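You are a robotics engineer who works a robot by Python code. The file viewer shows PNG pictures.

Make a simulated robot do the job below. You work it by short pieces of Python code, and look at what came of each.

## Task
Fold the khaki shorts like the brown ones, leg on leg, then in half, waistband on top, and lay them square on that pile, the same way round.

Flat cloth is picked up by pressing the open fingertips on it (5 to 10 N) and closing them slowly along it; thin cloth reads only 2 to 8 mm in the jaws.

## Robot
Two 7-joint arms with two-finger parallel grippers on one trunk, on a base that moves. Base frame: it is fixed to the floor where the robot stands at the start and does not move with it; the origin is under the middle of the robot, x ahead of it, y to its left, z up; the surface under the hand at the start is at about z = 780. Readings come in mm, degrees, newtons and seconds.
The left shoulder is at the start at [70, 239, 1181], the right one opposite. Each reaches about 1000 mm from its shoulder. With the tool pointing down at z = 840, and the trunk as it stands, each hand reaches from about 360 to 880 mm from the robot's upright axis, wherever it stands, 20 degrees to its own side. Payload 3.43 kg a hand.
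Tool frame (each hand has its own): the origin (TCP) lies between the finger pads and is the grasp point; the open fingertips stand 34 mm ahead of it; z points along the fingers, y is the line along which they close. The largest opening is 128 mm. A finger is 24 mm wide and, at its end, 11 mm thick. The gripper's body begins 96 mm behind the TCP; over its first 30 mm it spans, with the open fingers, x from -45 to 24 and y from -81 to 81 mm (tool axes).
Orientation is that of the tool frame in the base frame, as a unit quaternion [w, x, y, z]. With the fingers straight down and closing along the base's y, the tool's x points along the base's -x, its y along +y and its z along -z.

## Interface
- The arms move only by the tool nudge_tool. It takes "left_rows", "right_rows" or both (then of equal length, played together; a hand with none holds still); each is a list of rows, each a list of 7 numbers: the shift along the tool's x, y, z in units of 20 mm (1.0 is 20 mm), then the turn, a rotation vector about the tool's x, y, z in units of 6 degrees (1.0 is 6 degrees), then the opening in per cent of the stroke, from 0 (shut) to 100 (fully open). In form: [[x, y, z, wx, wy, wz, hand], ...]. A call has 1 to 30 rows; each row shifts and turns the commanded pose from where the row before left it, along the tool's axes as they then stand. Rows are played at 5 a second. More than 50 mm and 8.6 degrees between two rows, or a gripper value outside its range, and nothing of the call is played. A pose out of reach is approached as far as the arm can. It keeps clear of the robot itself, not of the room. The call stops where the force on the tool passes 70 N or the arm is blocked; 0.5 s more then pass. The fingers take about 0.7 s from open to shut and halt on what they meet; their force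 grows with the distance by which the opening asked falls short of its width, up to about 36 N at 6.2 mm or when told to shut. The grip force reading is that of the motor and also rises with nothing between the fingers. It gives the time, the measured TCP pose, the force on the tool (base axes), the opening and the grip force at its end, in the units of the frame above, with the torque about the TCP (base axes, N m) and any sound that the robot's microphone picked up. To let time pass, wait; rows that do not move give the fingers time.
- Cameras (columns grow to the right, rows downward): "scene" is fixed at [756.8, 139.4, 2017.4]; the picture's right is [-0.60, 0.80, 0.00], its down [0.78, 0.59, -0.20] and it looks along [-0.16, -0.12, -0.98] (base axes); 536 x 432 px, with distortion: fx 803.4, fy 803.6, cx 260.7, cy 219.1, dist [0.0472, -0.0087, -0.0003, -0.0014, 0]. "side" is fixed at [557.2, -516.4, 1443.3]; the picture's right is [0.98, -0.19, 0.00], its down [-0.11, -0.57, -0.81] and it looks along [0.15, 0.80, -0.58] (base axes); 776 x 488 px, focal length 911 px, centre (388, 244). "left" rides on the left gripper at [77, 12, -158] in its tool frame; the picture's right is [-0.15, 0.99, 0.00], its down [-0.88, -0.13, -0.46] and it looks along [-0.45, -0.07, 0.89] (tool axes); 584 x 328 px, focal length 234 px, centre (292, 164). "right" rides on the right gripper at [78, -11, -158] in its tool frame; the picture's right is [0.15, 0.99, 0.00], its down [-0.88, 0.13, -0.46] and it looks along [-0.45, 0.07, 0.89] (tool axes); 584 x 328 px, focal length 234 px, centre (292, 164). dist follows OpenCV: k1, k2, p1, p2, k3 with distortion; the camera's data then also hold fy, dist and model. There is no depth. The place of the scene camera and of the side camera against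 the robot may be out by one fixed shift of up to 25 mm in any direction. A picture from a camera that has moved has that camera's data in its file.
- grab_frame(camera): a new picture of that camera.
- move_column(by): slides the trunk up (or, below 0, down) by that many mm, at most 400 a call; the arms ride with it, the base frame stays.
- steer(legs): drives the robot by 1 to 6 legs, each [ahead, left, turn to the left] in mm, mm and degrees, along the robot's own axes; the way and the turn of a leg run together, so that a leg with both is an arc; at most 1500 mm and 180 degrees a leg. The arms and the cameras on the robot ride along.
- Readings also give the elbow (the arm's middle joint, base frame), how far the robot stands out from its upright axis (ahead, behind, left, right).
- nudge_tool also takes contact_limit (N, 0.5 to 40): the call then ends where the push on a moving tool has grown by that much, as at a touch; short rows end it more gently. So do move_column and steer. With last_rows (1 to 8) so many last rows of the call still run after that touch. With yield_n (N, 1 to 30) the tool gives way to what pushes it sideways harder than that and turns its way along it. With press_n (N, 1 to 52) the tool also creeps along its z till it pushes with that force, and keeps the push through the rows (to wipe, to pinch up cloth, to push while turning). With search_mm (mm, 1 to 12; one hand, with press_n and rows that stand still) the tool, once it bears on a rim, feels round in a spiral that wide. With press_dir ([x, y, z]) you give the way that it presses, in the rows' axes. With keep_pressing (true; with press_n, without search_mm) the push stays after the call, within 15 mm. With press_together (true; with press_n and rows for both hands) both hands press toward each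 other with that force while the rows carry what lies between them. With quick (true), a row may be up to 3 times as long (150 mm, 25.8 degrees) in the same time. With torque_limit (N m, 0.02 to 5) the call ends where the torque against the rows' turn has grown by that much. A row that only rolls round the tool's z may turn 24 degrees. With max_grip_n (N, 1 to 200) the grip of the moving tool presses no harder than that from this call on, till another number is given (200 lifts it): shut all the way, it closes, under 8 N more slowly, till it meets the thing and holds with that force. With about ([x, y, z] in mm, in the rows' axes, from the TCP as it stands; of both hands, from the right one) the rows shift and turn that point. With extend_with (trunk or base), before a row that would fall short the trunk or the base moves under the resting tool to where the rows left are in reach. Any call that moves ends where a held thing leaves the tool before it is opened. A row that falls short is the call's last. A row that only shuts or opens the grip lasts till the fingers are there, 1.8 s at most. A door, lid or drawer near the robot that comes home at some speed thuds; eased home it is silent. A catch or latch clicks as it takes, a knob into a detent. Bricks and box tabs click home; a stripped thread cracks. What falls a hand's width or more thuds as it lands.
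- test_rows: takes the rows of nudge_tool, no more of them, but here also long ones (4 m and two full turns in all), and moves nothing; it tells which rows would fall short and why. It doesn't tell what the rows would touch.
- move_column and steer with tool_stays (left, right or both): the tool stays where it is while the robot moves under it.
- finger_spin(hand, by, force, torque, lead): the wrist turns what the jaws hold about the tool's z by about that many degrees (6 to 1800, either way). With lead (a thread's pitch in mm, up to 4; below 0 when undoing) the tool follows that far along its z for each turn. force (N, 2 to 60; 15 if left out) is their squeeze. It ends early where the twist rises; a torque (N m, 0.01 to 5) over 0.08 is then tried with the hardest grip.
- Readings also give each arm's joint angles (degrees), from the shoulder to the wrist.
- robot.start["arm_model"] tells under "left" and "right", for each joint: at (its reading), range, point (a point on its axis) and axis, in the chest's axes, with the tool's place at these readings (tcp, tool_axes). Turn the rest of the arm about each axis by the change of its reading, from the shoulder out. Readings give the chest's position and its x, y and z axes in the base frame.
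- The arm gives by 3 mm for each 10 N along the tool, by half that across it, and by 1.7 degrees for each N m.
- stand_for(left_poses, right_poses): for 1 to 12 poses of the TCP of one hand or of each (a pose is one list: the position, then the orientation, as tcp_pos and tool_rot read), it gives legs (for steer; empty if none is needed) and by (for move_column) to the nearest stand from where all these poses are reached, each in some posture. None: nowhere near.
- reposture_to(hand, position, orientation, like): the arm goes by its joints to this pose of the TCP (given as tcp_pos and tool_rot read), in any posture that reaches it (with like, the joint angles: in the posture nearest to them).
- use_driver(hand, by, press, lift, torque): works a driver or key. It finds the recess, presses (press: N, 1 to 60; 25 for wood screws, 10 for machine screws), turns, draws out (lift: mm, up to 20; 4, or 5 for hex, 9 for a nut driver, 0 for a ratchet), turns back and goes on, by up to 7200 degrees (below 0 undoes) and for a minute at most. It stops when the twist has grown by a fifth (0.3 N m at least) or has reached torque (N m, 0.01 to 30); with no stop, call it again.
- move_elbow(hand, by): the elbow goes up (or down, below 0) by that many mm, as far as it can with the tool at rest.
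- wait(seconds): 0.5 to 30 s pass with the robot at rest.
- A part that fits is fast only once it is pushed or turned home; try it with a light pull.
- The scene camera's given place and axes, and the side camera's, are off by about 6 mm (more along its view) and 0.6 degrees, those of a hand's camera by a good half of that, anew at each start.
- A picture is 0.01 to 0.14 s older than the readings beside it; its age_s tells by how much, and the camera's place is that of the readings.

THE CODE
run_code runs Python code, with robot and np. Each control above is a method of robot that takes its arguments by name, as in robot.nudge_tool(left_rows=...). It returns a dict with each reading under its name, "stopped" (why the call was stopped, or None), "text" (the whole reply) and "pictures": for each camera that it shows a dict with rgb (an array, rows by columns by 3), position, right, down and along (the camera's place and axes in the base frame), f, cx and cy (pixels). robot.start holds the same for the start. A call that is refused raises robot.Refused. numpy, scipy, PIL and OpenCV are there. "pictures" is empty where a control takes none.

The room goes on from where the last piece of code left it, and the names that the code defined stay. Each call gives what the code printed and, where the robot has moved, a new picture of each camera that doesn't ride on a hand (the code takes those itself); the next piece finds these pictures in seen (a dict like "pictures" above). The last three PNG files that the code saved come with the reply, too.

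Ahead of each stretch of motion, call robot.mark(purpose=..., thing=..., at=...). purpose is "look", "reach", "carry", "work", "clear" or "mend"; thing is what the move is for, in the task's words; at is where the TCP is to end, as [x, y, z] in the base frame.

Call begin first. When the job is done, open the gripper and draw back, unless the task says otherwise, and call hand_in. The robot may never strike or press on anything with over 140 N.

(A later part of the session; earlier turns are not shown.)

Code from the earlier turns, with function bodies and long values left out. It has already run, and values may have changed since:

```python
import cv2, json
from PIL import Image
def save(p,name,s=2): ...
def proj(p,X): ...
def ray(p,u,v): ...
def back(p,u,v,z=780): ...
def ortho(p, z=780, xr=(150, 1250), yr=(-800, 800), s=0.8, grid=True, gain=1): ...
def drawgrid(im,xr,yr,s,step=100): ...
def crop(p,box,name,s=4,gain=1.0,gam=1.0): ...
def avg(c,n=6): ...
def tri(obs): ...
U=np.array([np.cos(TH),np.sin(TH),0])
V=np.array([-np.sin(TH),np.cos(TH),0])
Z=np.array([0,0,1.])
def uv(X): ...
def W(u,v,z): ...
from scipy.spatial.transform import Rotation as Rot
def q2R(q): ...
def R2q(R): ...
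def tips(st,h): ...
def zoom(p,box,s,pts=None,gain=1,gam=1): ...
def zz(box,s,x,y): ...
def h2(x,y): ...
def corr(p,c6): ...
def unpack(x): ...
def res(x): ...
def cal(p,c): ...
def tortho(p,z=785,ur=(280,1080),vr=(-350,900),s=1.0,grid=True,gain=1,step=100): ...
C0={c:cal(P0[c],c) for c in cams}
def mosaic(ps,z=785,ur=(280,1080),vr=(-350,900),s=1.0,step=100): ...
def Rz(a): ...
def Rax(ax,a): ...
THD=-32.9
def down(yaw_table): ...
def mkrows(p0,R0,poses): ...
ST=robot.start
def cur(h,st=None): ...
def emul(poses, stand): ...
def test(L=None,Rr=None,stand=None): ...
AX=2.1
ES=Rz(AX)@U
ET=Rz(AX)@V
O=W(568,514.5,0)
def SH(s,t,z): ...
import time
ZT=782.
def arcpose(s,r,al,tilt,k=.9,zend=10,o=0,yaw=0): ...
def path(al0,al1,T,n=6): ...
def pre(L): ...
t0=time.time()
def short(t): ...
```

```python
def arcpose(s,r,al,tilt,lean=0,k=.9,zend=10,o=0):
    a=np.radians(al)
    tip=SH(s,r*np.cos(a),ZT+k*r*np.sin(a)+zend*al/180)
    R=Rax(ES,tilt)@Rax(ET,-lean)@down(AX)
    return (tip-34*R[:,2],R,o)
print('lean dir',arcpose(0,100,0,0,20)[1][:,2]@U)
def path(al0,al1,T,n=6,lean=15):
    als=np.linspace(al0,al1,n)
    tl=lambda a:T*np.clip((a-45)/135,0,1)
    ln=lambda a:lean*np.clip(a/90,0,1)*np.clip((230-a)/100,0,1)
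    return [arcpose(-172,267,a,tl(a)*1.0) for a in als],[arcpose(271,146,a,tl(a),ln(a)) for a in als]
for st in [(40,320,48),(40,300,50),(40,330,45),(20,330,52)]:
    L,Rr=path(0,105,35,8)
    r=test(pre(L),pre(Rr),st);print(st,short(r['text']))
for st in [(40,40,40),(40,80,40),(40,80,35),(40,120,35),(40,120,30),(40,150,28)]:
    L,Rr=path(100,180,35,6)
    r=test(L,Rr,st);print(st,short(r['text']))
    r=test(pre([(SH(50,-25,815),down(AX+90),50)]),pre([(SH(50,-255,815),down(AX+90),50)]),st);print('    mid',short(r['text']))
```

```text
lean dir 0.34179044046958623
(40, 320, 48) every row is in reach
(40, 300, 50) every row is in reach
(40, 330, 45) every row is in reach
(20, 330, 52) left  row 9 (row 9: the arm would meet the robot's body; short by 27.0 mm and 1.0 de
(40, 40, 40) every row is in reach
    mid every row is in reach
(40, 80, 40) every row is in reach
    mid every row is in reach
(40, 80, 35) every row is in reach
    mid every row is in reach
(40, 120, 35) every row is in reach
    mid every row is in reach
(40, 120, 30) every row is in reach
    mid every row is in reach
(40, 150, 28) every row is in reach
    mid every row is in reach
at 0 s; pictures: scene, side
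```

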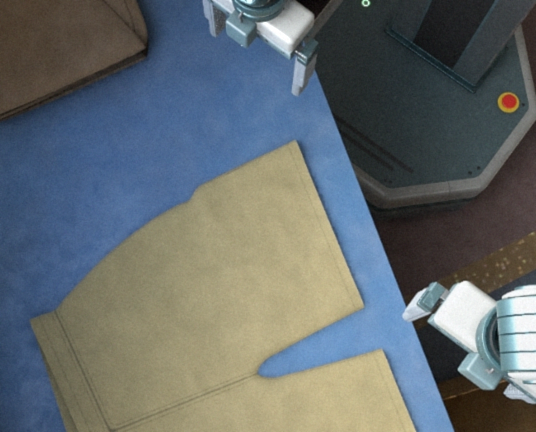

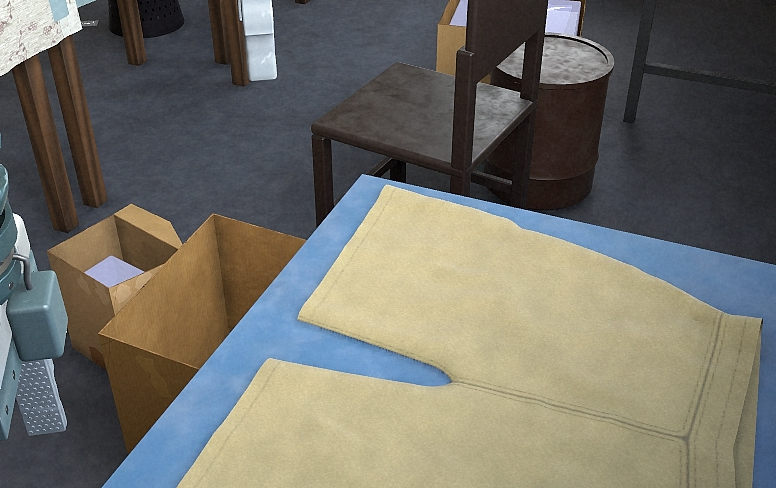

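```python
def leg_to(stand):
    b=ST['robot x, y, heading'];c=W(stand[0],stand[1],0)
    d=Rz(-b[2])@(c-np.array([b[0],b[1],0]));dth=THD+stand[2]-b[2]
    h=np.radians(dth)/2;k=h/np.sin(h) if abs(h)>1e-6 else 1
    d=Rz(-dth/2)@d*k
    return [float(d[0]),float(d[1]),float(dth)]
def rep(r):
    global ST
    ST=r
    print('t',r['time_s'],'stopped',r['stopped'])
    for h in('left','right'):
        p,R=cur(h);tip=p+34*R[:,2]
        print(h,'tcp uv',uv(p),'tip s,t,z',np.round([(tip-O)@ES,(tip-O)@ET,tip[2]],1),'F',r[h+'_contact_force'],'open',r[h+'_opening'],'grip',r[h+'_grasp_force'],'q',r[h+'_joint angles'])
    b=r['robot x, y, heading'];print('base',uv(np.array([b[0],b[1],0]))[:2],round(b[2]-THD,1),'chest z',r['chest position'][2])
    known=['time_s','left_','right_','trunk travel','robot x','stands out','chest']
    for l in r['text'].split('\n'):
        if not any(l.startswith(k) for k in known): print('  >',l)
def grab(c,n=1):
    p=robot.grab_frame(camera=c)['pictures'][c] if n==1 else avg(c,n)
    return cal(p,c)
lg=leg_to((35,320,48));print(lg)
robot.mark(purpose='reach',thing='left leg of the khaki shorts',at=[float(v) for v in SH(-172,290,816)])
r=robot.steer(legs=[lg]);rep(r)
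pl=grab('left');pr=grab('right')
save(pl,'left.png',2);save(pr,'right.png',2)
```

```text
[236.95063466479976, 219.87174685858398, 15.000000000000002]
t 2.9 stopped None
left tcp uv [ 222.4  955.8 1119.4] tip s,t,z [-329.2  453.6 1085.4] F [-0.4, 0.1, -1.4] open 127.9 grip 0.1 q [112.8, 47.1, -95.8, 99.3, -73.2, 98.3, -127.3]
right tcp uv [ 420.7  542.4 1013.7] tip s,t,z [-146.2   33.3  979.7] F [0.4, 0.1, -0.4] open 127.9 grip 0.0 q [97.7, 37.6, -85.6, 134.6, 100.4, -92.0, 97.5]
base [ 45.5 319.4] 48.0 chest z 1182.6
at 3 s; pictures: scene, side, left.png, right.png
```

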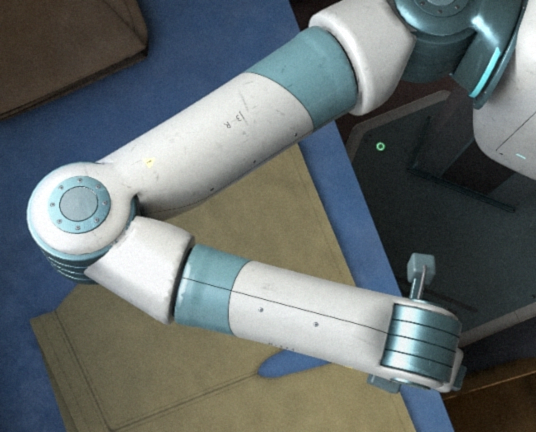

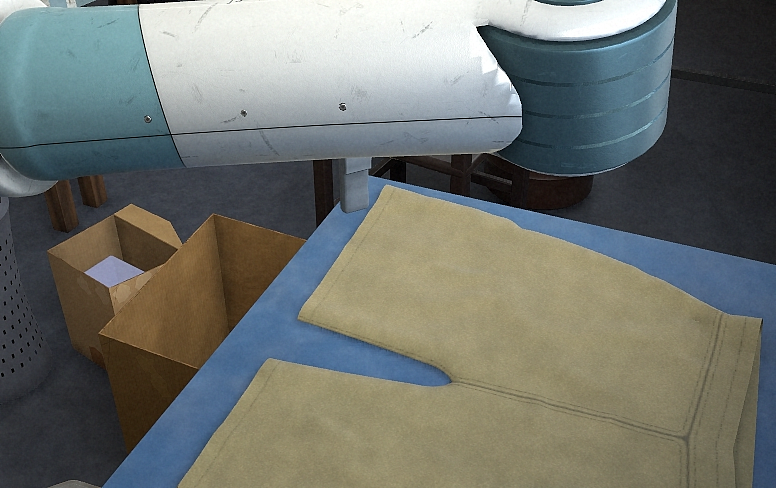

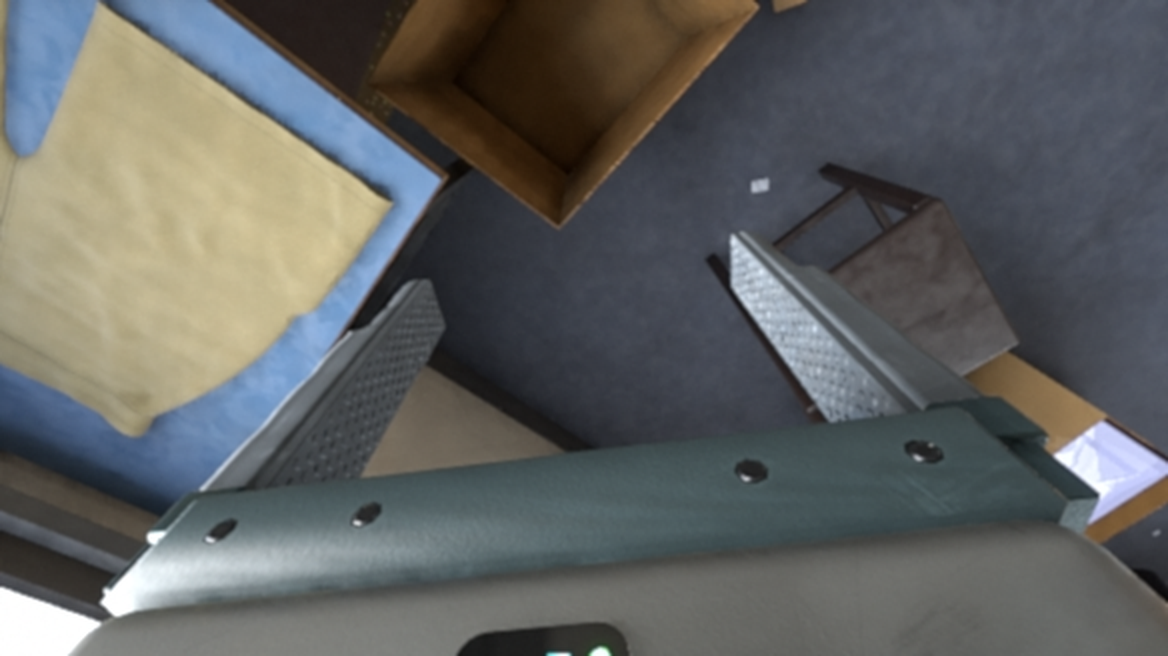

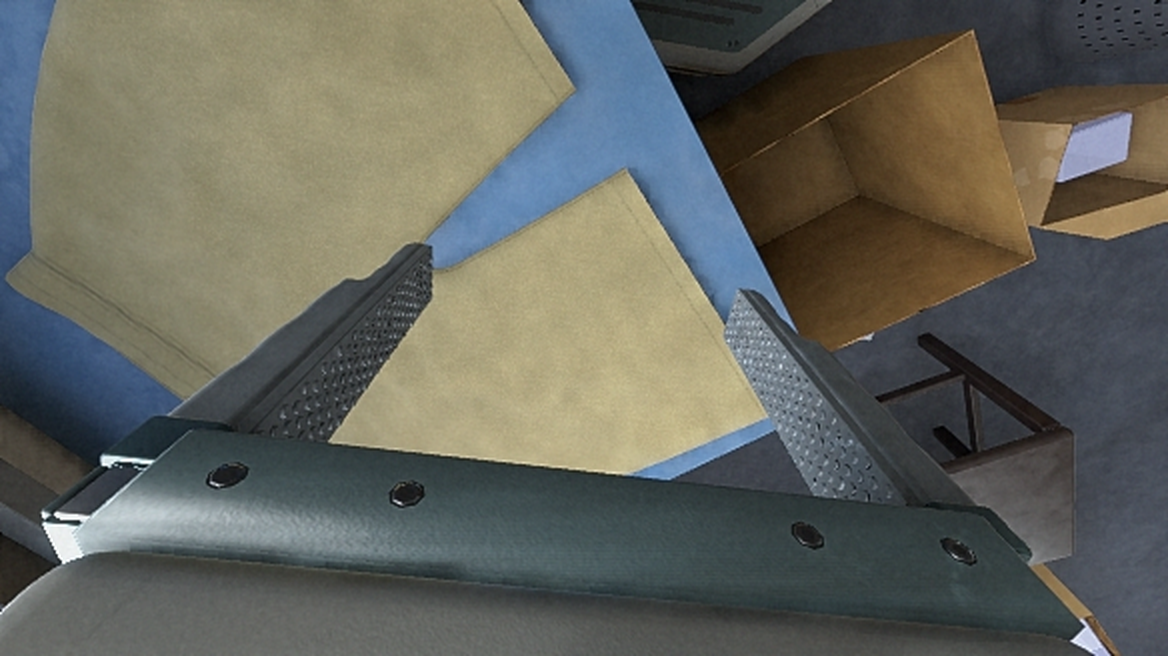

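```python
from scipy.spatial.transform import Slerp
def ease(n):
    # trapezoid speed profile
    w=np.minimum(np.minimum(np.arange(1,n+1),np.arange(n,0,-1))/2.5,1);return np.cumsum(w)/w.sum()
def line(a,b,n,bump=None,fr=None):
    fr=ease(n) if fr is None else fr
    sl=Slerp([0,1],Rot.from_matrix([a[1],b[1]]));out=[]
    for f in fr:
        f=min(f,1.)
        p=a[0]*(1-f)+b[0]*f+(0 if bump is None else np.asarray(bump)*4*f*(1-f))
        out.append((p,sl(f).as_matrix(),a[2]*(1-f)+b[2]*f))
    return out
def now(h,o=None):
    p,R=cur(h);return (p,R,ST[h+'_opening'] if o is None else o)
def chk(rows):
    a=np.array(rows);return round(np.linalg.norm(a[:,:3],axis=1).max()*20,1),round(np.linalg.norm(a[:,3:6],axis=1).max()*6,1)
def go(L=None,Rr=None,dry=False,**kw):
    k={}
    if L is not None:k['left_rows']=mkrows(*cur('left'),L)
    if Rr is not None:k['right_rows']=mkrows(*cur('right'),Rr)
    t=robot.test_rows(**k)['text'];print('steps',[chk(v) for v in k.values()],'|',t)
    if dry: return
    if 'every row' not in t: raise RuntimeError('not in reach')
    r=robot.nudge_tool(**k,**kw);rep(r);return r
# refine the two corners with the present hand pictures
print('LHo',[ (lambda d:(round(d@ES,1),round(d@ET,1)))(back(p,*h2(a,b),785)-O) for p,a,b in [(pl,393,203),(pr,767,418)]])
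print('LHi',[ (lambda d:(round(d@ES,1),round(d@ET,1)))(back(p,*h2(a,b),785)-O) for p,a,b in [(pl,98,3),(pr,626,168)]])
print('LW',[ (lambda d:(round(d@ES,1),round(d@ET,1)))(back(p,*h2(a,b),785)-O) for p,a,b in [(pl,139,437)]])
OPEN=46
gl=(SH(-171,321-9-OPEN/2,880),down(AX),OPEN);gr=(SH(270,200-9-OPEN/2,880),down(AX),OPEN)
robot.mark(purpose='reach',thing='hem corner and waist corner of the left leg of the khaki shorts',at=[float(v) for v in SH(-171,289,816)])
r=go(line(now('left'),gl,15),line(now('right'),gr,15,bump=[0,0,20]))
pl=grab('left',3);pr=grab('right',3)
save(pl,'left.png',2);save(pr,'right.png',2)
def sortho(p,z,sr,tr,s=3,step=20,gain=1):
    H=int((sr[1]-sr[0])*s);Wd=int((tr[1]-tr[0])*s)
    A,B=np.meshgrid(sr[1]-(np.arange(H)+.5)/s,tr[1]-(np.arange(Wd)+.5)/s,indexing='ij')
    X=O+A[...,None]*ES+B[...,None]*ET+z*Z
    m=np.nan_to_num(proj(p,X),nan=-1000).astype(np.float32)
    im=cv2.remap(p['rgb'],m[...,0],m[...,1],cv2.INTER_CUBIC)
    if gain!=1: im=np.clip(im.astype(float)*gain,0,255).astype(np.uint8)
    return drawgrid(im,sr,tr,s,step) if step else im
Image.fromarray(np.hstack([sortho(pl,785,(-240,-60),(200,380)),sortho(pr,785,(160,340),(80,260))])).save('a.png')
```

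```text
LHo [(np.float64(-184.8), np.float64(315.4)), (np.float64(-170.6), np.float64(318.7))]
LHi [(np.float64(-187.0), np.float64(33.5)), (np.float64(-186.7), np.float64(31.7))]
LW [(np.float64(304.4), np.float64(184.0))]
steps [(np.float64(24.7), np.float64(3.4)), (np.float64(35.7), np.float64(3.4))] | every row is in reach
t 7.7 stopped None
left tcp uv [386.8 796.4 879.8] tip s,t,z [-170.7  288.3  845.8] F [-0.2, 0.4, -0.8] open 44.9 grip 0.0 q [90.5, 22.7, -100.7, 100.3, -91.7, 79.7, -148.1]
right tcp uv [832.5 691.6 880.1] tip s,t,z [270.9 167.3 846.1] F [0.0, 0.3, 0.2] open 45.2 grip 0.0 q [85.1, 26.1, -90.2, 41.3, 88.8, -84.7, 61.1]
base [ 45.5 319.2] 48.0 chest z 1183.4
  > left joints allow a turn about the tool's z of: [20.0, -320.0]
  > right joints allow a turn about the tool's z of: [110.0, -230.0]
at 8 s; pictures: scene, side, left.png, right.png, a.png
```

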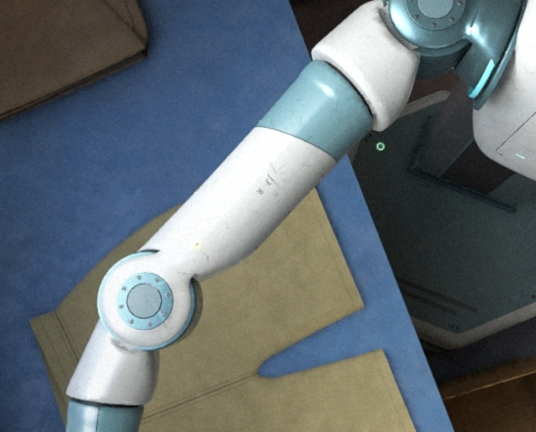

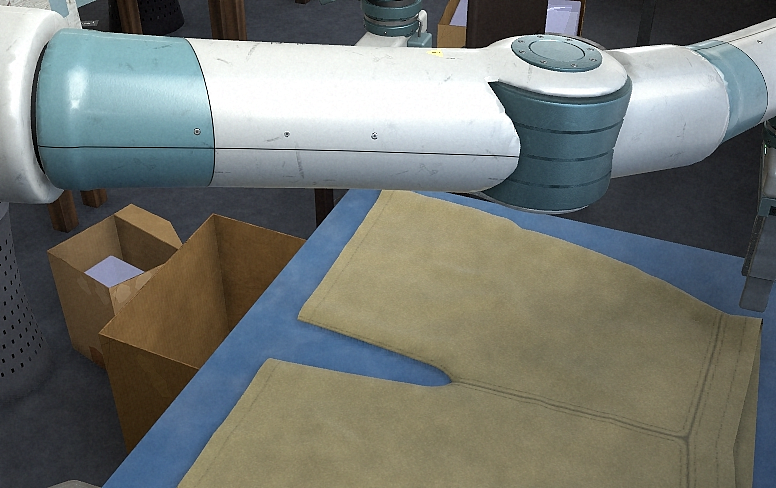

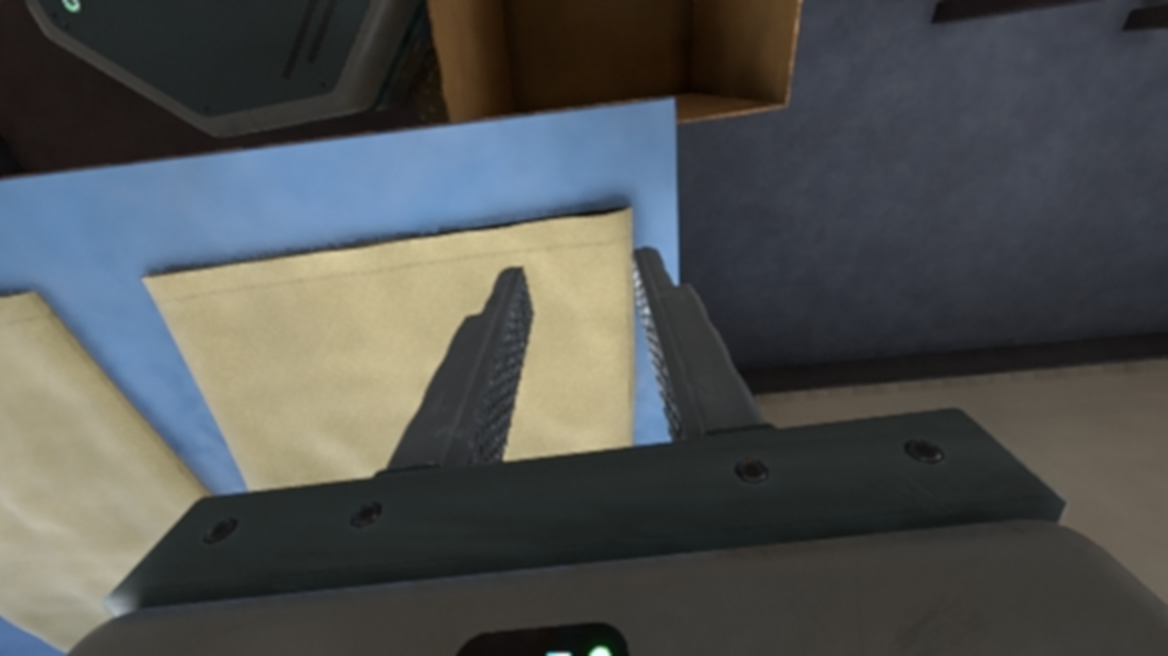

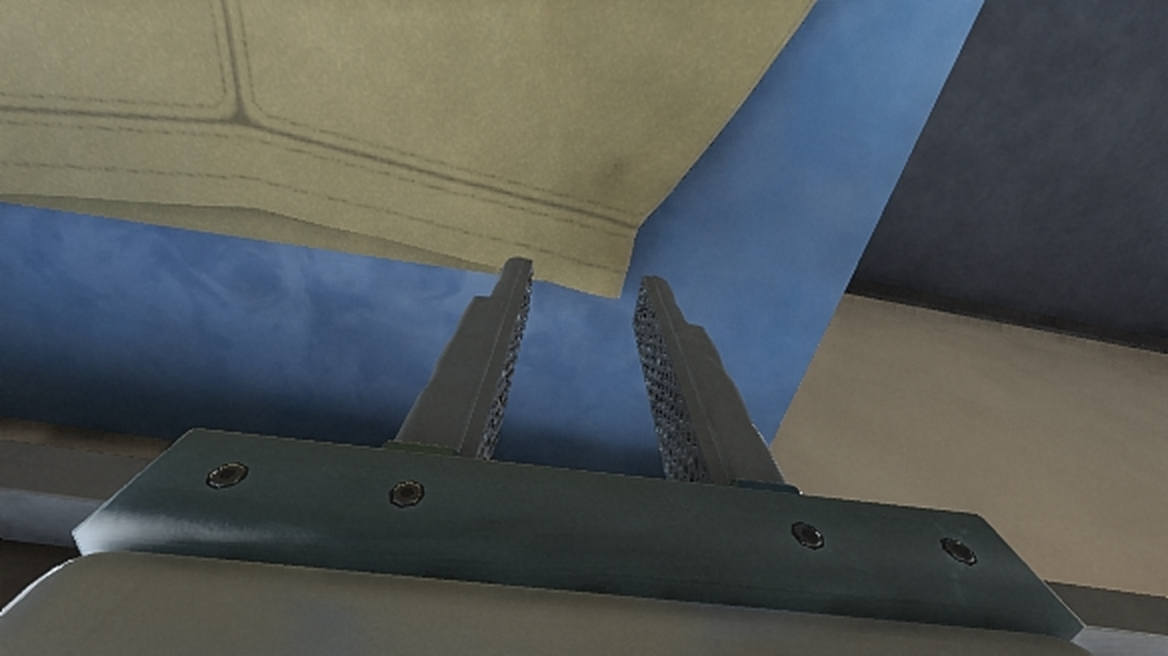

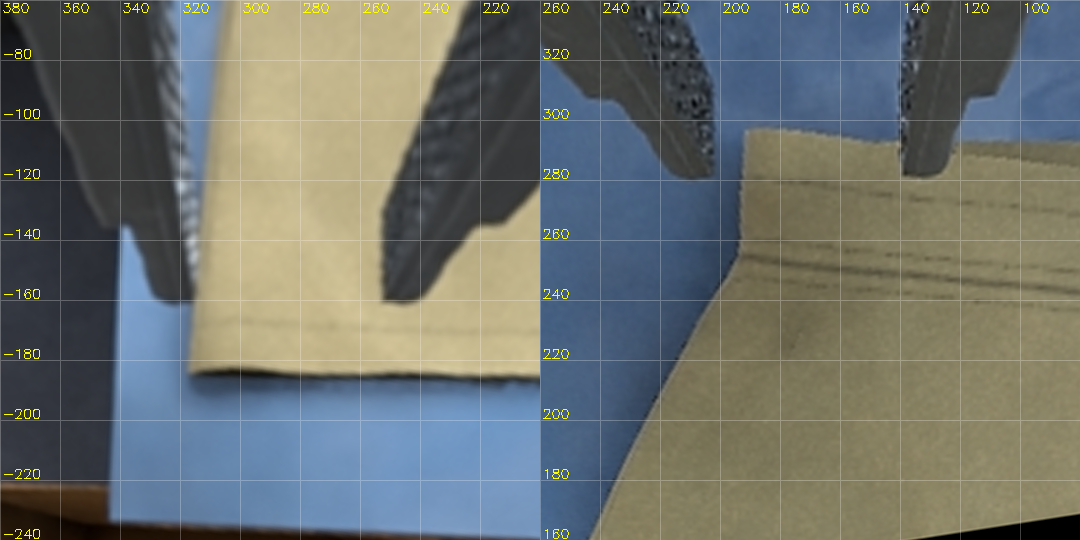

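```python
O=O-3*ET;AX=1.65;ES=Rz(AX)@U;ET=Rz(AX)@V
def st_(X): d=X-O;return np.round([d@ES,d@ET,X[2]],1)
for z in (785,790):
    print(z,'LHo',st_(back(pl,*h2(632,208),z)),'LHi',st_(back(pl,*h2(143,277),z)),'LW',st_(back(pr,*h2(620,298),z)),'LS',st_(back(pr,*h2(637,228),z)),'ws',st_(back(pr,*h2(241,120),z)))
    print('  scene RHo',st_(back(C0['scene'],*h2(591,281),z)),'RW',st_(back(C0['scene'],*zz((10,280),6,117,238),z)),'ws',st_(back(C0['scene'],*zz((10,280),6,612,905),z)))
print(tri([(pr,*h2(620,298)),(C0['side'],762,318)]),tri([(pl,*h2(632,208)),(C0['side'],385,184)]),tri([(pr,*h2(241,120)),(C0['side'],687,438)]))
gl=(SH(-169,283,800+34),down(AX),OPEN);gr=(SH(273,164,800+34),down(AX),OPEN)
r=go(line(now('left',OPEN),gl,5),line(now('right',OPEN),gr,5))
still=[[0,0,0,0,0,0,OPEN/1.28]]*7
r=robot.nudge_tool(left_rows=still,right_rows=still,press_n=7);rep(r)
pl=grab('left');pr=grab('right')
def two(name='a.png',box=(170,60,420,250),s=4):
    Image.fromarray(np.vstack([zoom(pl,box,s),zoom(pr,box,s,gain=1.3)])).save(name)
two()
```

```text
785 LHo [-186.6  318.9  785. ] LHi [-188.2   37.2  785. ] LW [294.9 197.1 785. ] LS [252.9 198.2 785. ] ws [231.7  -4.7 785. ]
  scene RHo [-187.5 -317.6  785. ] RW [ 292.7 -198.4  785. ] ws [229.    0.9 785. ]
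790 LHo [-187.9  318.6  790. ] LHi [-189.4   42.4  790. ] LW [292.8 196.4 790. ] LS [251.7 197.4 790. ] ws [230.9  -1.4 790. ]
  scene RHo [-186.8 -316.2  790. ] RW [ 291.5 -197.5  790. ] ws [228.1   0.9 790. ]
(array([1102.8,  138. ,  795.6]), array([1.8, 1.8])) (array([757. , 490.9, 791.6]), array([2., 2.])) (array([ 9.503e+02, -1.000e-01,  7.890e+02]), array([1.2, 1.2]))
steps [(np.float64(13.7), np.float64(0.2)), (np.float64(13.8), np.float64(0.1))] | every row is in reach
t 9.4 stopped None
left tcp uv [390.8 789.2 833.3] tip s,t,z [-169.2  282.7  799.3] F [0.3, 0.2, -0.6] open 44.9 grip 0.2 q [87.9, 21.1, -103.7, 99.0, -94.9, 76.2, -147.4]
right tcp uv [835.7 683.6 834.1] tip s,t,z [272.5 164.2 800.1] F [0.7, 0.0, 0.5] open 45.2 grip 0.0 q [81.7, 25.9, -89.7, 39.5, 87.7, -81.8, 60.0]
base [ 45.5 319.2] 48.0 chest z 1179.4
  > left joints allow a turn about the tool's z of: [20.0, -320.0]
  > right joints allow a turn about the tool's z of: [110.0, -230.0]
t 11.3 stopped None
left tcp uv [390.7 789.1 815.9] tip s,t,z [-169.2  282.6  781.9] F [-0.6, 0.4, 8.1] open 44.9 grip 0.0 q [86.3, 20.9, -104.3, 98.1, -96.2, 75.1, -147.8]
right tcp uv [835.5 683.6 819.1] tip s,t,z [272.3 164.3 785.1] F [0.9, -0.4, 0.9] open 45.2 grip 0.0 q [80.4, 25.1, -89.4, 37.8, 87.3, -80.7, 59.2]
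base [ 45.5 319.2] 48.0 chest z 1179.6
  > left joints allow a turn about the tool's z of: [20.0, -330.0]
  > right joints allow a turn about the tool's z of: [110.0, -230.0]
at 11 s; pictures: scene, side, a.png
```

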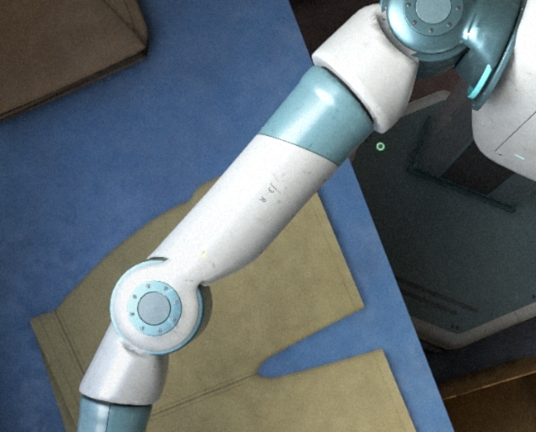

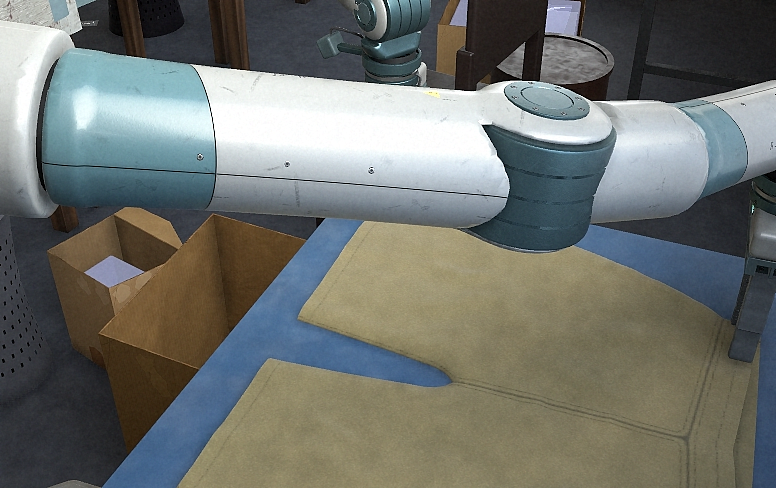

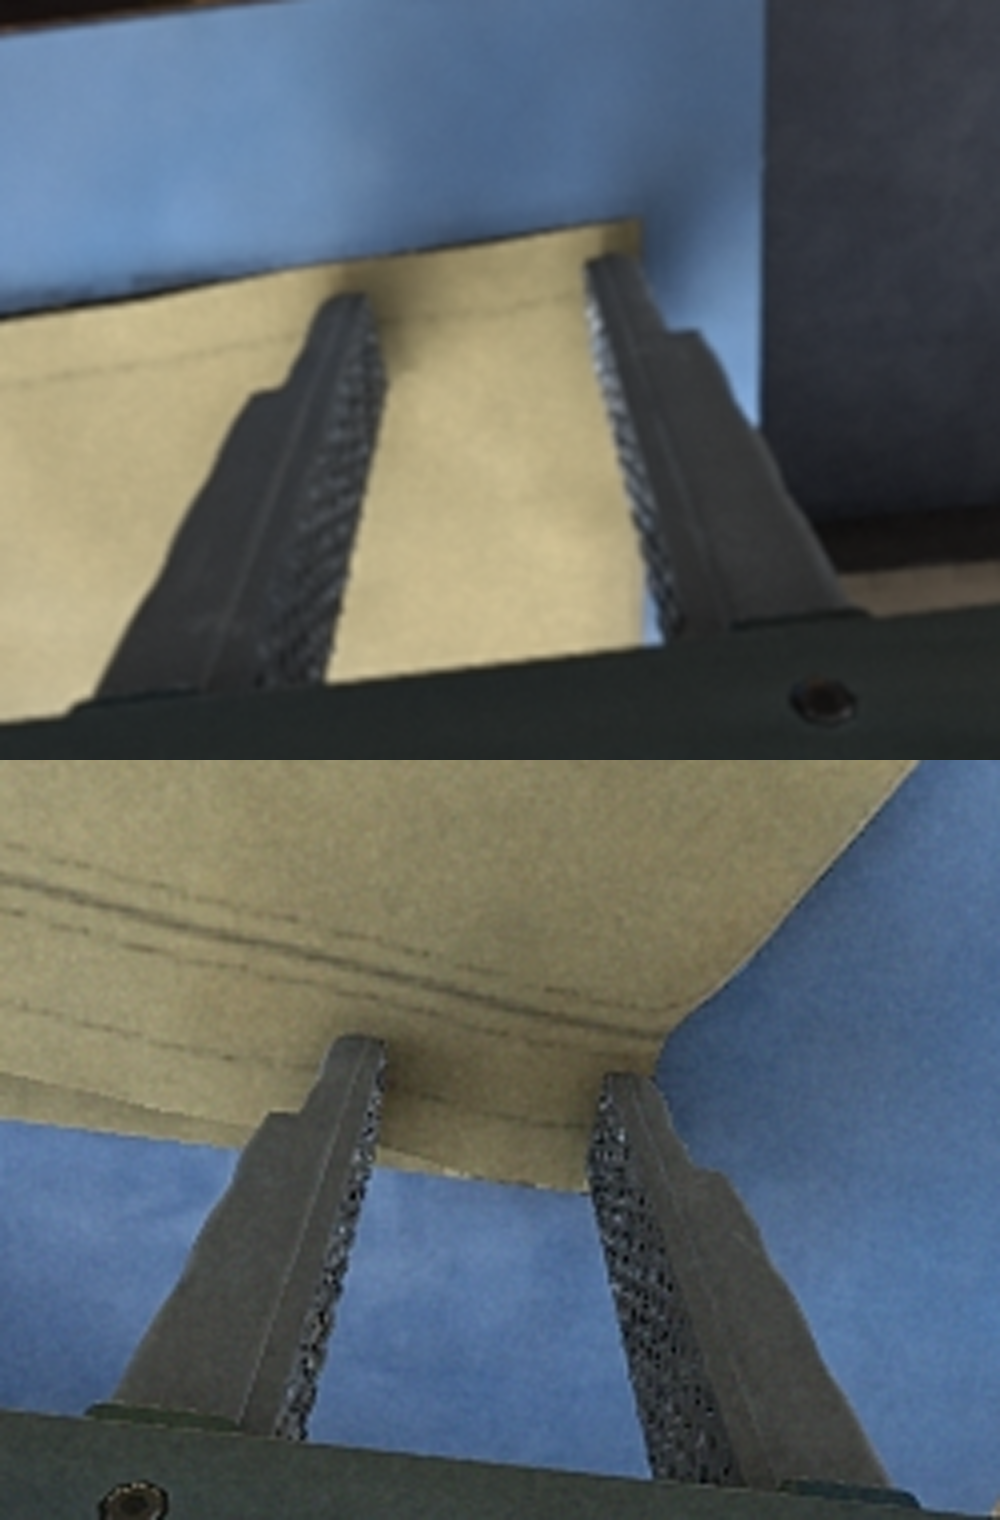

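```python
r=robot.nudge_tool(right_rows=still[:5],press_n=7);rep(r)
if r['right_contact_force'][2]<5:
    r=robot.nudge_tool(right_rows=still[:4],press_n=7);rep(r)
assert r['right_contact_force'][2]>4.5 and r['left_contact_force'][2]>4.5
ops=[41,36,31,26,21,16,11,6,0,0,0]
prev=46;rows=[]
for o in ops:
    dy=-(prev-max(o,6))/2;prev=max(o,6)
    rows.append([0,dy/20,0,0,0,0,o/1.28])
r=robot.nudge_tool(left_rows=rows,right_rows=rows,press_n=7);rep(r)
pl=grab('left');pr=grab('right');two()
```

```text
t 12.5 stopped None
left tcp uv [390.7 789.  815.9] tip s,t,z [-169.2  282.6  781.9] F [-0.1, 0.2, 7.6] open 44.9 grip 0.1 q [86.3, 20.9, -104.3, 98.0, -96.2, 75.1, -147.9]
right tcp uv [835.8 683.6 817.4] tip s,t,z [272.6 164.2 783.4] F [-0.3, -1.2, 6.7] open 45.2 grip 0.1 q [80.2, 24.7, -89.2, 37.0, 87.3, -80.6, 58.7]
base [ 45.5 319.2] 48.0 chest z 1179.5
  > right joints allow a turn about the tool's z of: [110.0, -230.0]
t 19.7 stopped None
left tcp uv [391.7 771.2 816. ] tip s,t,z [-168.6  264.7  782. ] F [2.7, 1.5, 7.1] open 6.6 grip 7.6 q [86.2, 19.8, -104.2, 99.6, -96.9, 75.3, -144.7]
right tcp uv [835.4 665.3 817.5] tip s,t,z [271.6 146.2 783.5] F [0.1, 2.5, 7.2] open 8.6 grip 34.8 q [79.8, 29.1, -88.7, 44.2, 86.7, -80.4, 61.2]
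base [ 45.5 319.2] 48.0 chest z 1179.5
  > left joints allow a turn about the tool's z of: [20.0, -320.0]
  > right joints allow a turn about the tool's z of: [110.0, -230.0]
at 20 s; pictures: scene, side, a.png
```

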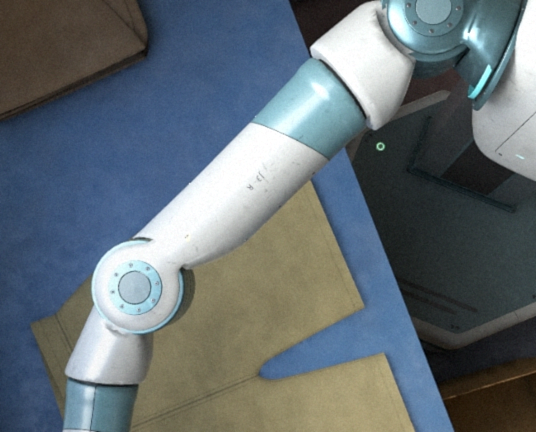

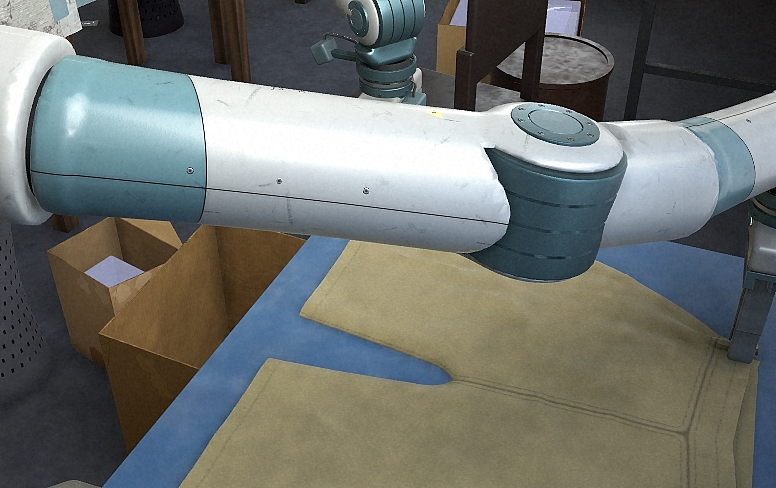

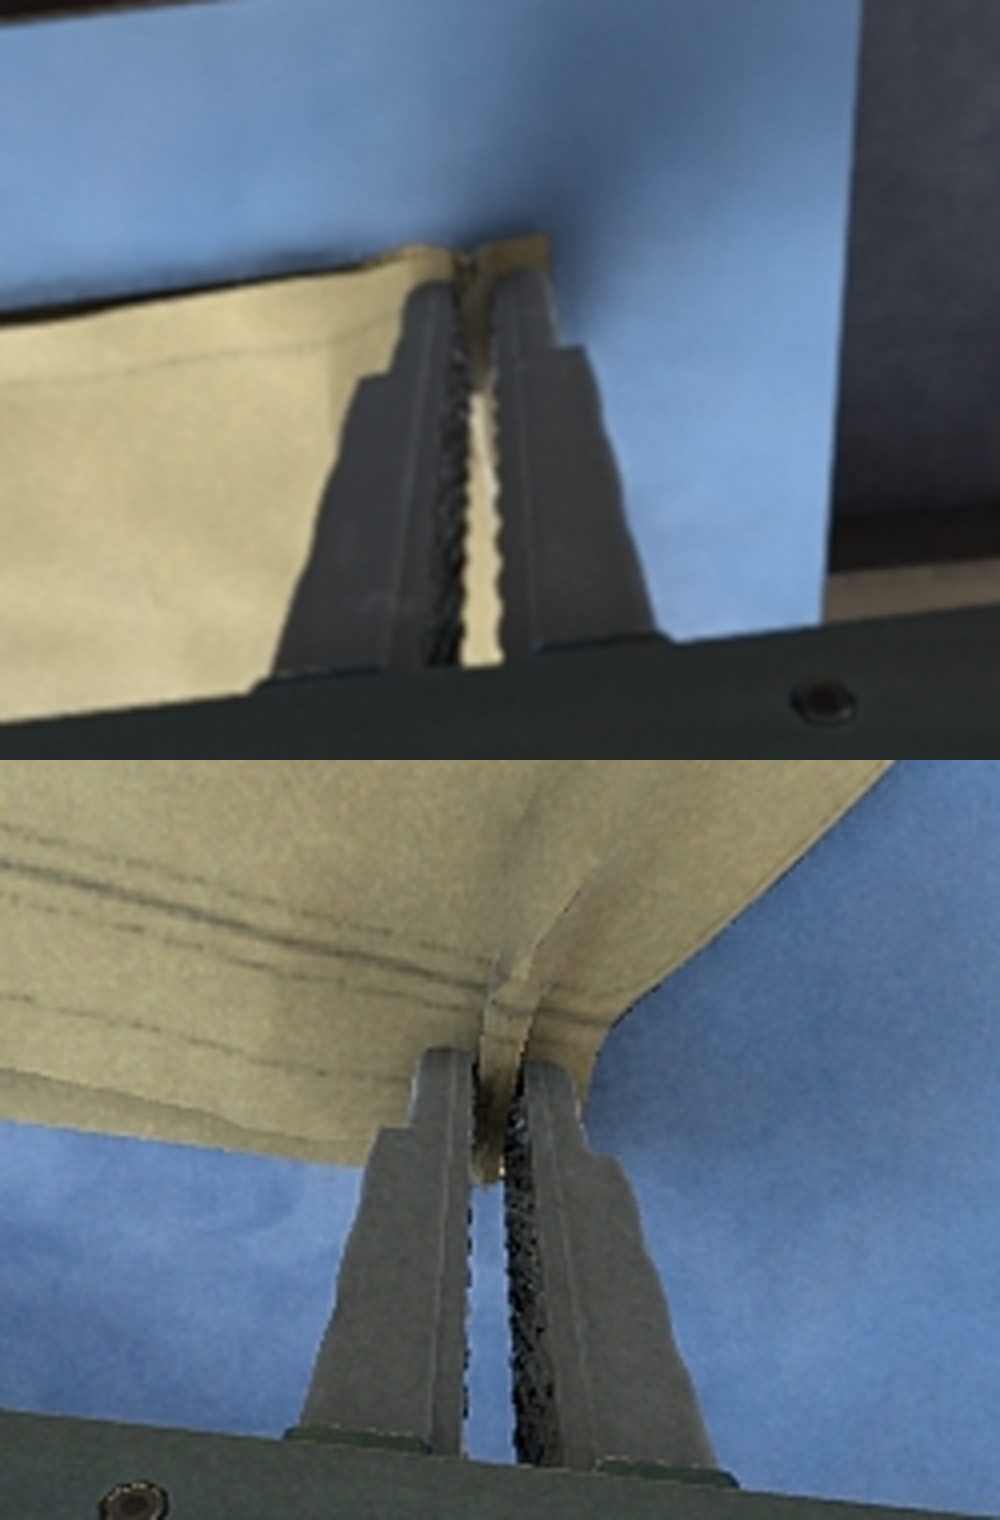

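```python
r=robot.wait(seconds=0.5);rep(r)
ps=grab('scene',4);pl=grab('left');pr=grab('right');two()
a=sortho(C0['scene'],788,(-230,330),(-360,140),1.5,50);b=sortho(ps,788,(-230,330),(-360,140),1.5,50,1.3)
Image.fromarray(np.hstack([a,b])).save('b.png')
```

```text
t 20.2 stopped None
left tcp uv [391.7 771.2 816. ] tip s,t,z [-168.6  264.7  782. ] F [3.0, 1.4, 6.9] open 6.6 grip 7.3 q [86.2, 19.8, -104.2, 99.6, -96.9, 75.3, -144.7]
right tcp uv [835.4 665.4 817.5] tip s,t,z [271.6 146.3 783.5] F [0.5, 2.1, 7.0] open 8.6 grip 35.0 q [79.8, 29.1, -88.7, 44.2, 86.7, -80.4, 61.2]
base [ 45.5 319.2] 48.0 chest z 1179.5
at 20 s; pictures: scene, side, a.png, b.png
```

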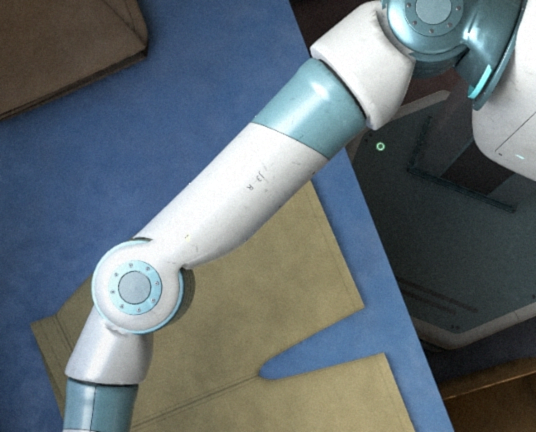

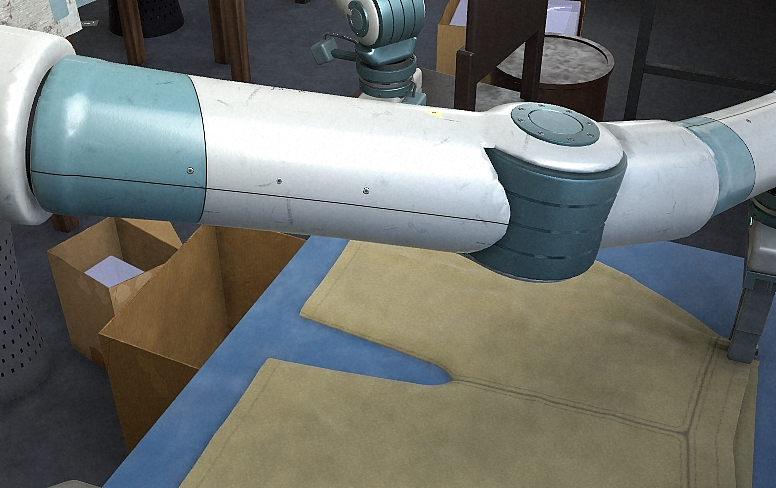

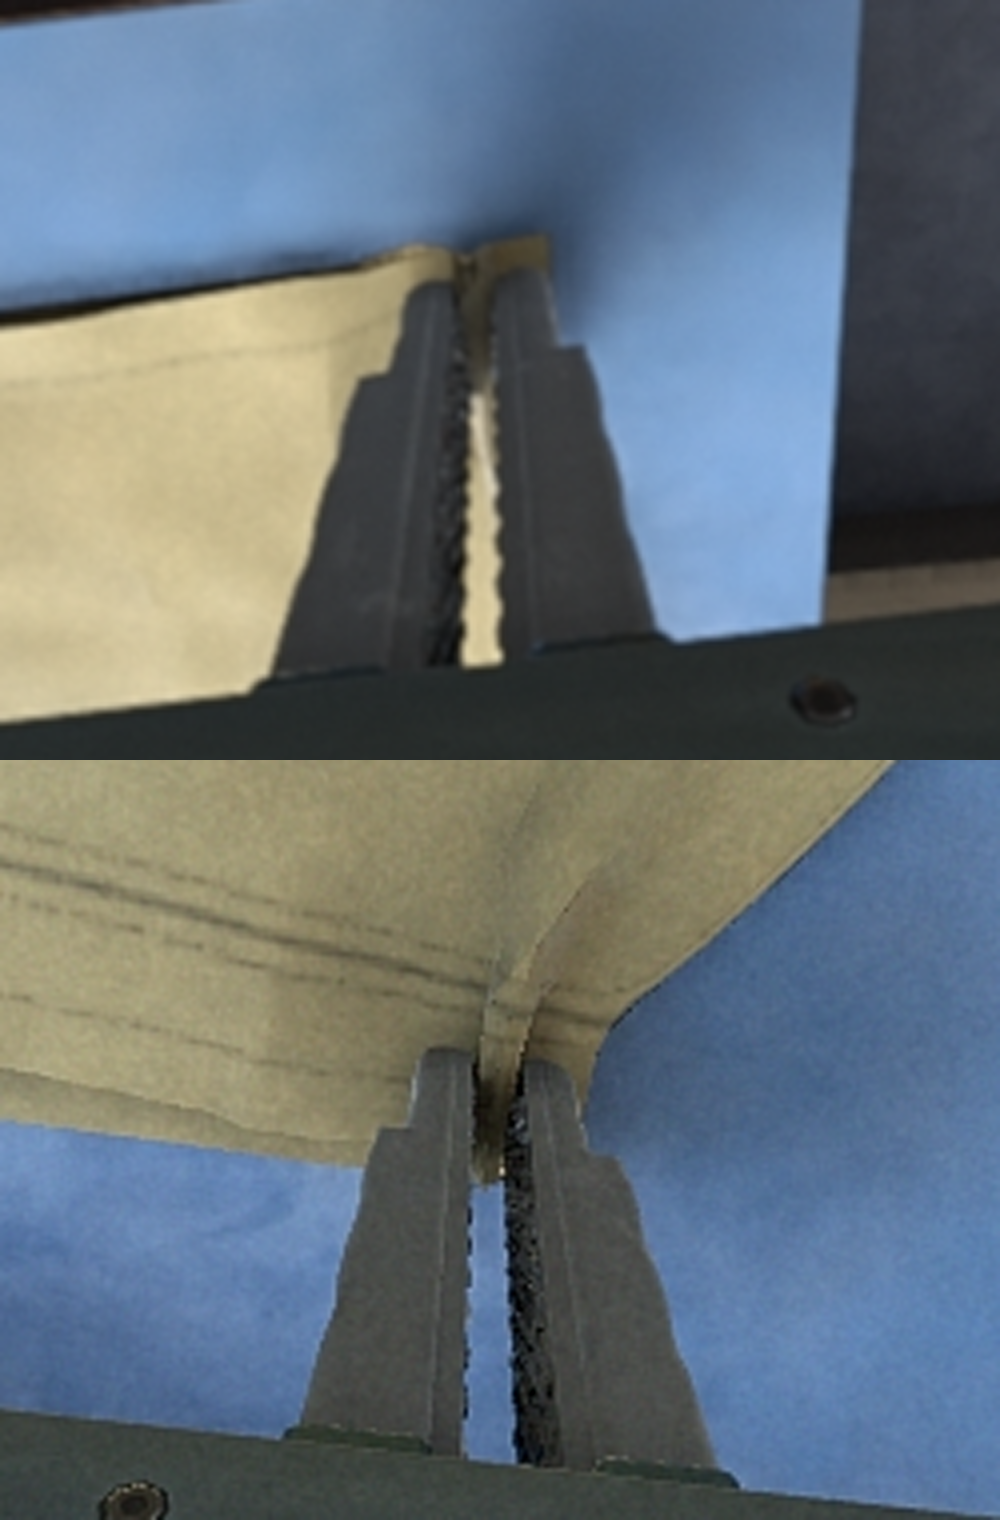

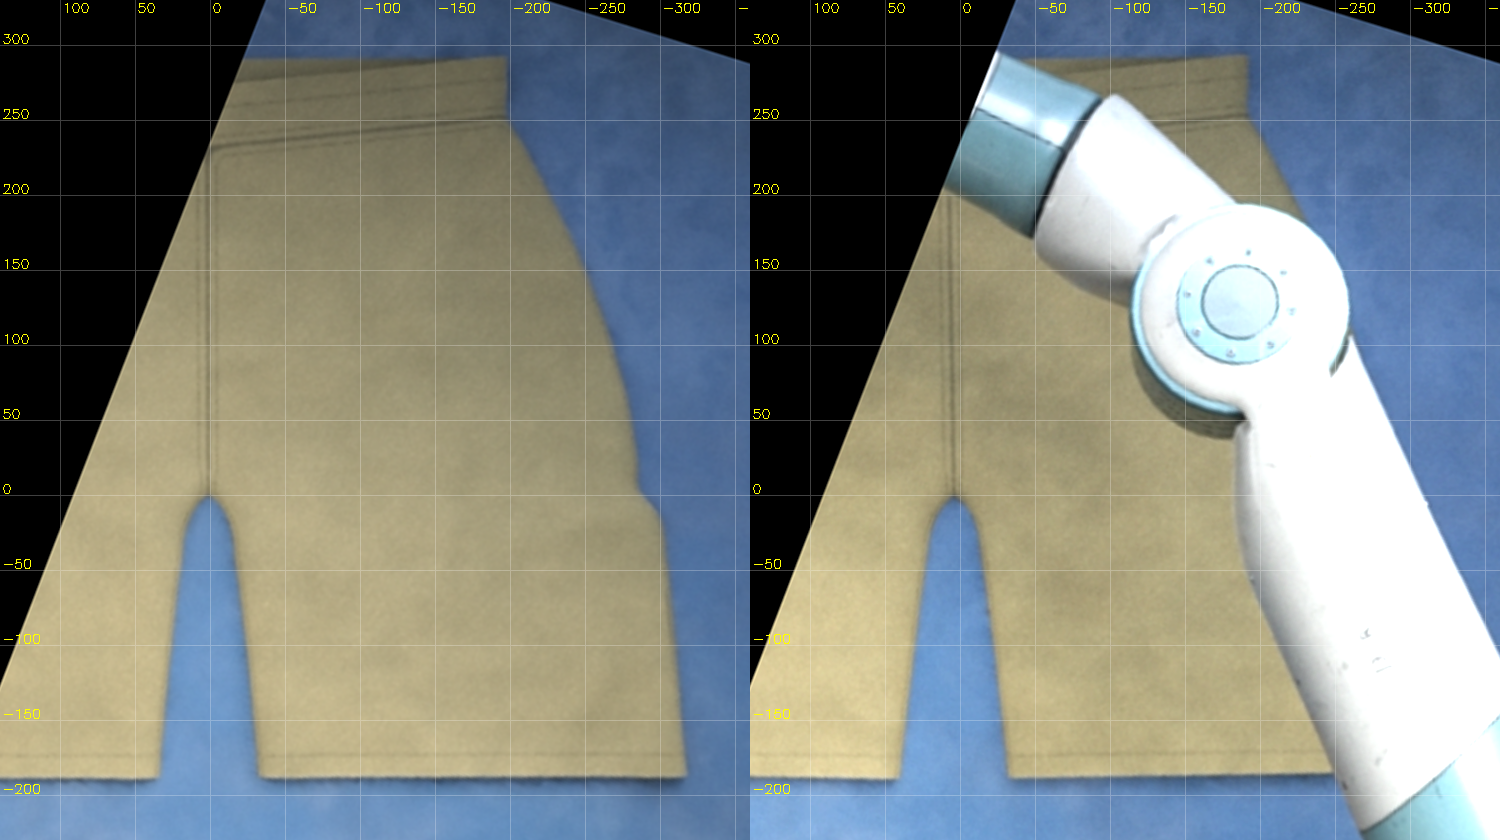

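```python
r=robot.nudge_tool(left_rows=[[0,0,0,0,0,0,0]]*2);rep(r)
```

```text
t 20.7 stopped None
left tcp uv [391.7 771.2 816. ] tip s,t,z [-168.6  264.7  782. ] F [2.7, 1.3, 7.0] open 6.6 grip 7.5 q [86.2, 19.8, -104.2, 99.6, -96.9, 75.3, -144.7]
right tcp uv [835.4 665.4 817.5] tip s,t,z [271.6 146.3 783.5] F [0.5, 2.2, 7.0] open 8.6 grip 35.3 q [79.8, 29.1, -88.7, 44.2, 86.7, -80.4, 61.2]
base [ 45.5 319.2] 48.0 chest z 1179.5
  > left joints allow a turn about the tool's z of: [20.0, -320.0]
at 21 s; pictures: scene, side
```

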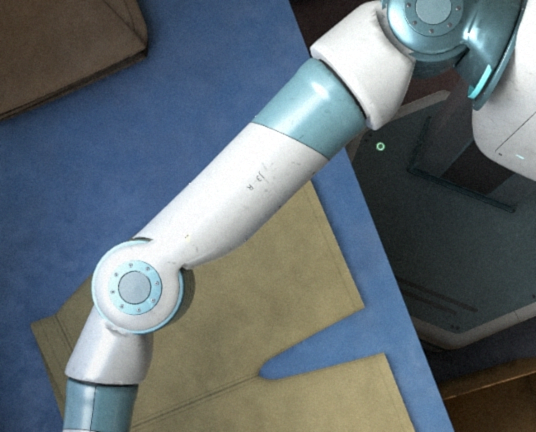

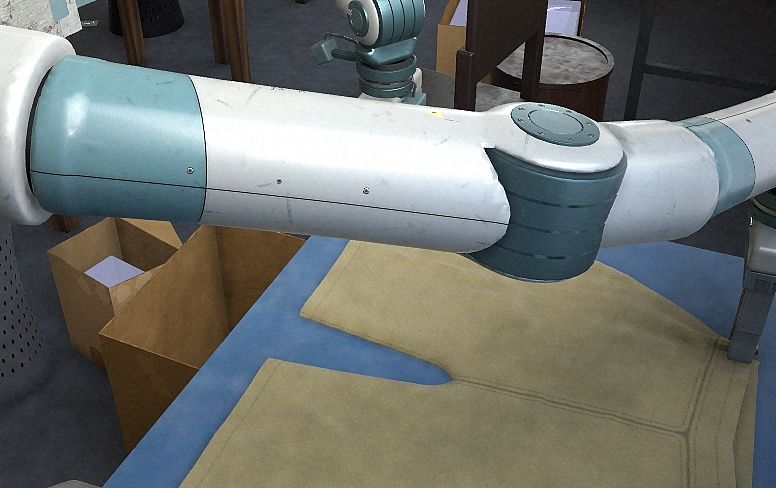

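```python
r=robot.nudge_tool(left_rows=[[0,0,0,0,0,0,0]]*2,max_grip_n=30);rep(r)
pl=grab('left');two()
```

```text
t 21.5 stopped None
left tcp uv [391.8 770.4 816. ] tip s,t,z [-168.7  264.   782. ] F [2.6, 1.4, 6.9] open 4.7 grip 36.1 q [86.2, 19.6, -104.3, 99.7, -97.1, 75.4, -144.8]
right tcp uv [835.4 665.4 817.5] tip s,t,z [271.6 146.3 783.5] F [0.5, 2.1, 6.8] open 8.6 grip 34.6 q [79.8, 29.1, -88.7, 44.2, 86.7, -80.4, 61.2]
base [ 45.5 319.2] 48.0 chest z 1179.5
  > left joints allow a turn about the tool's z of: [20.0, -320.0]
at 22 s; pictures: scene, side, a.png
```

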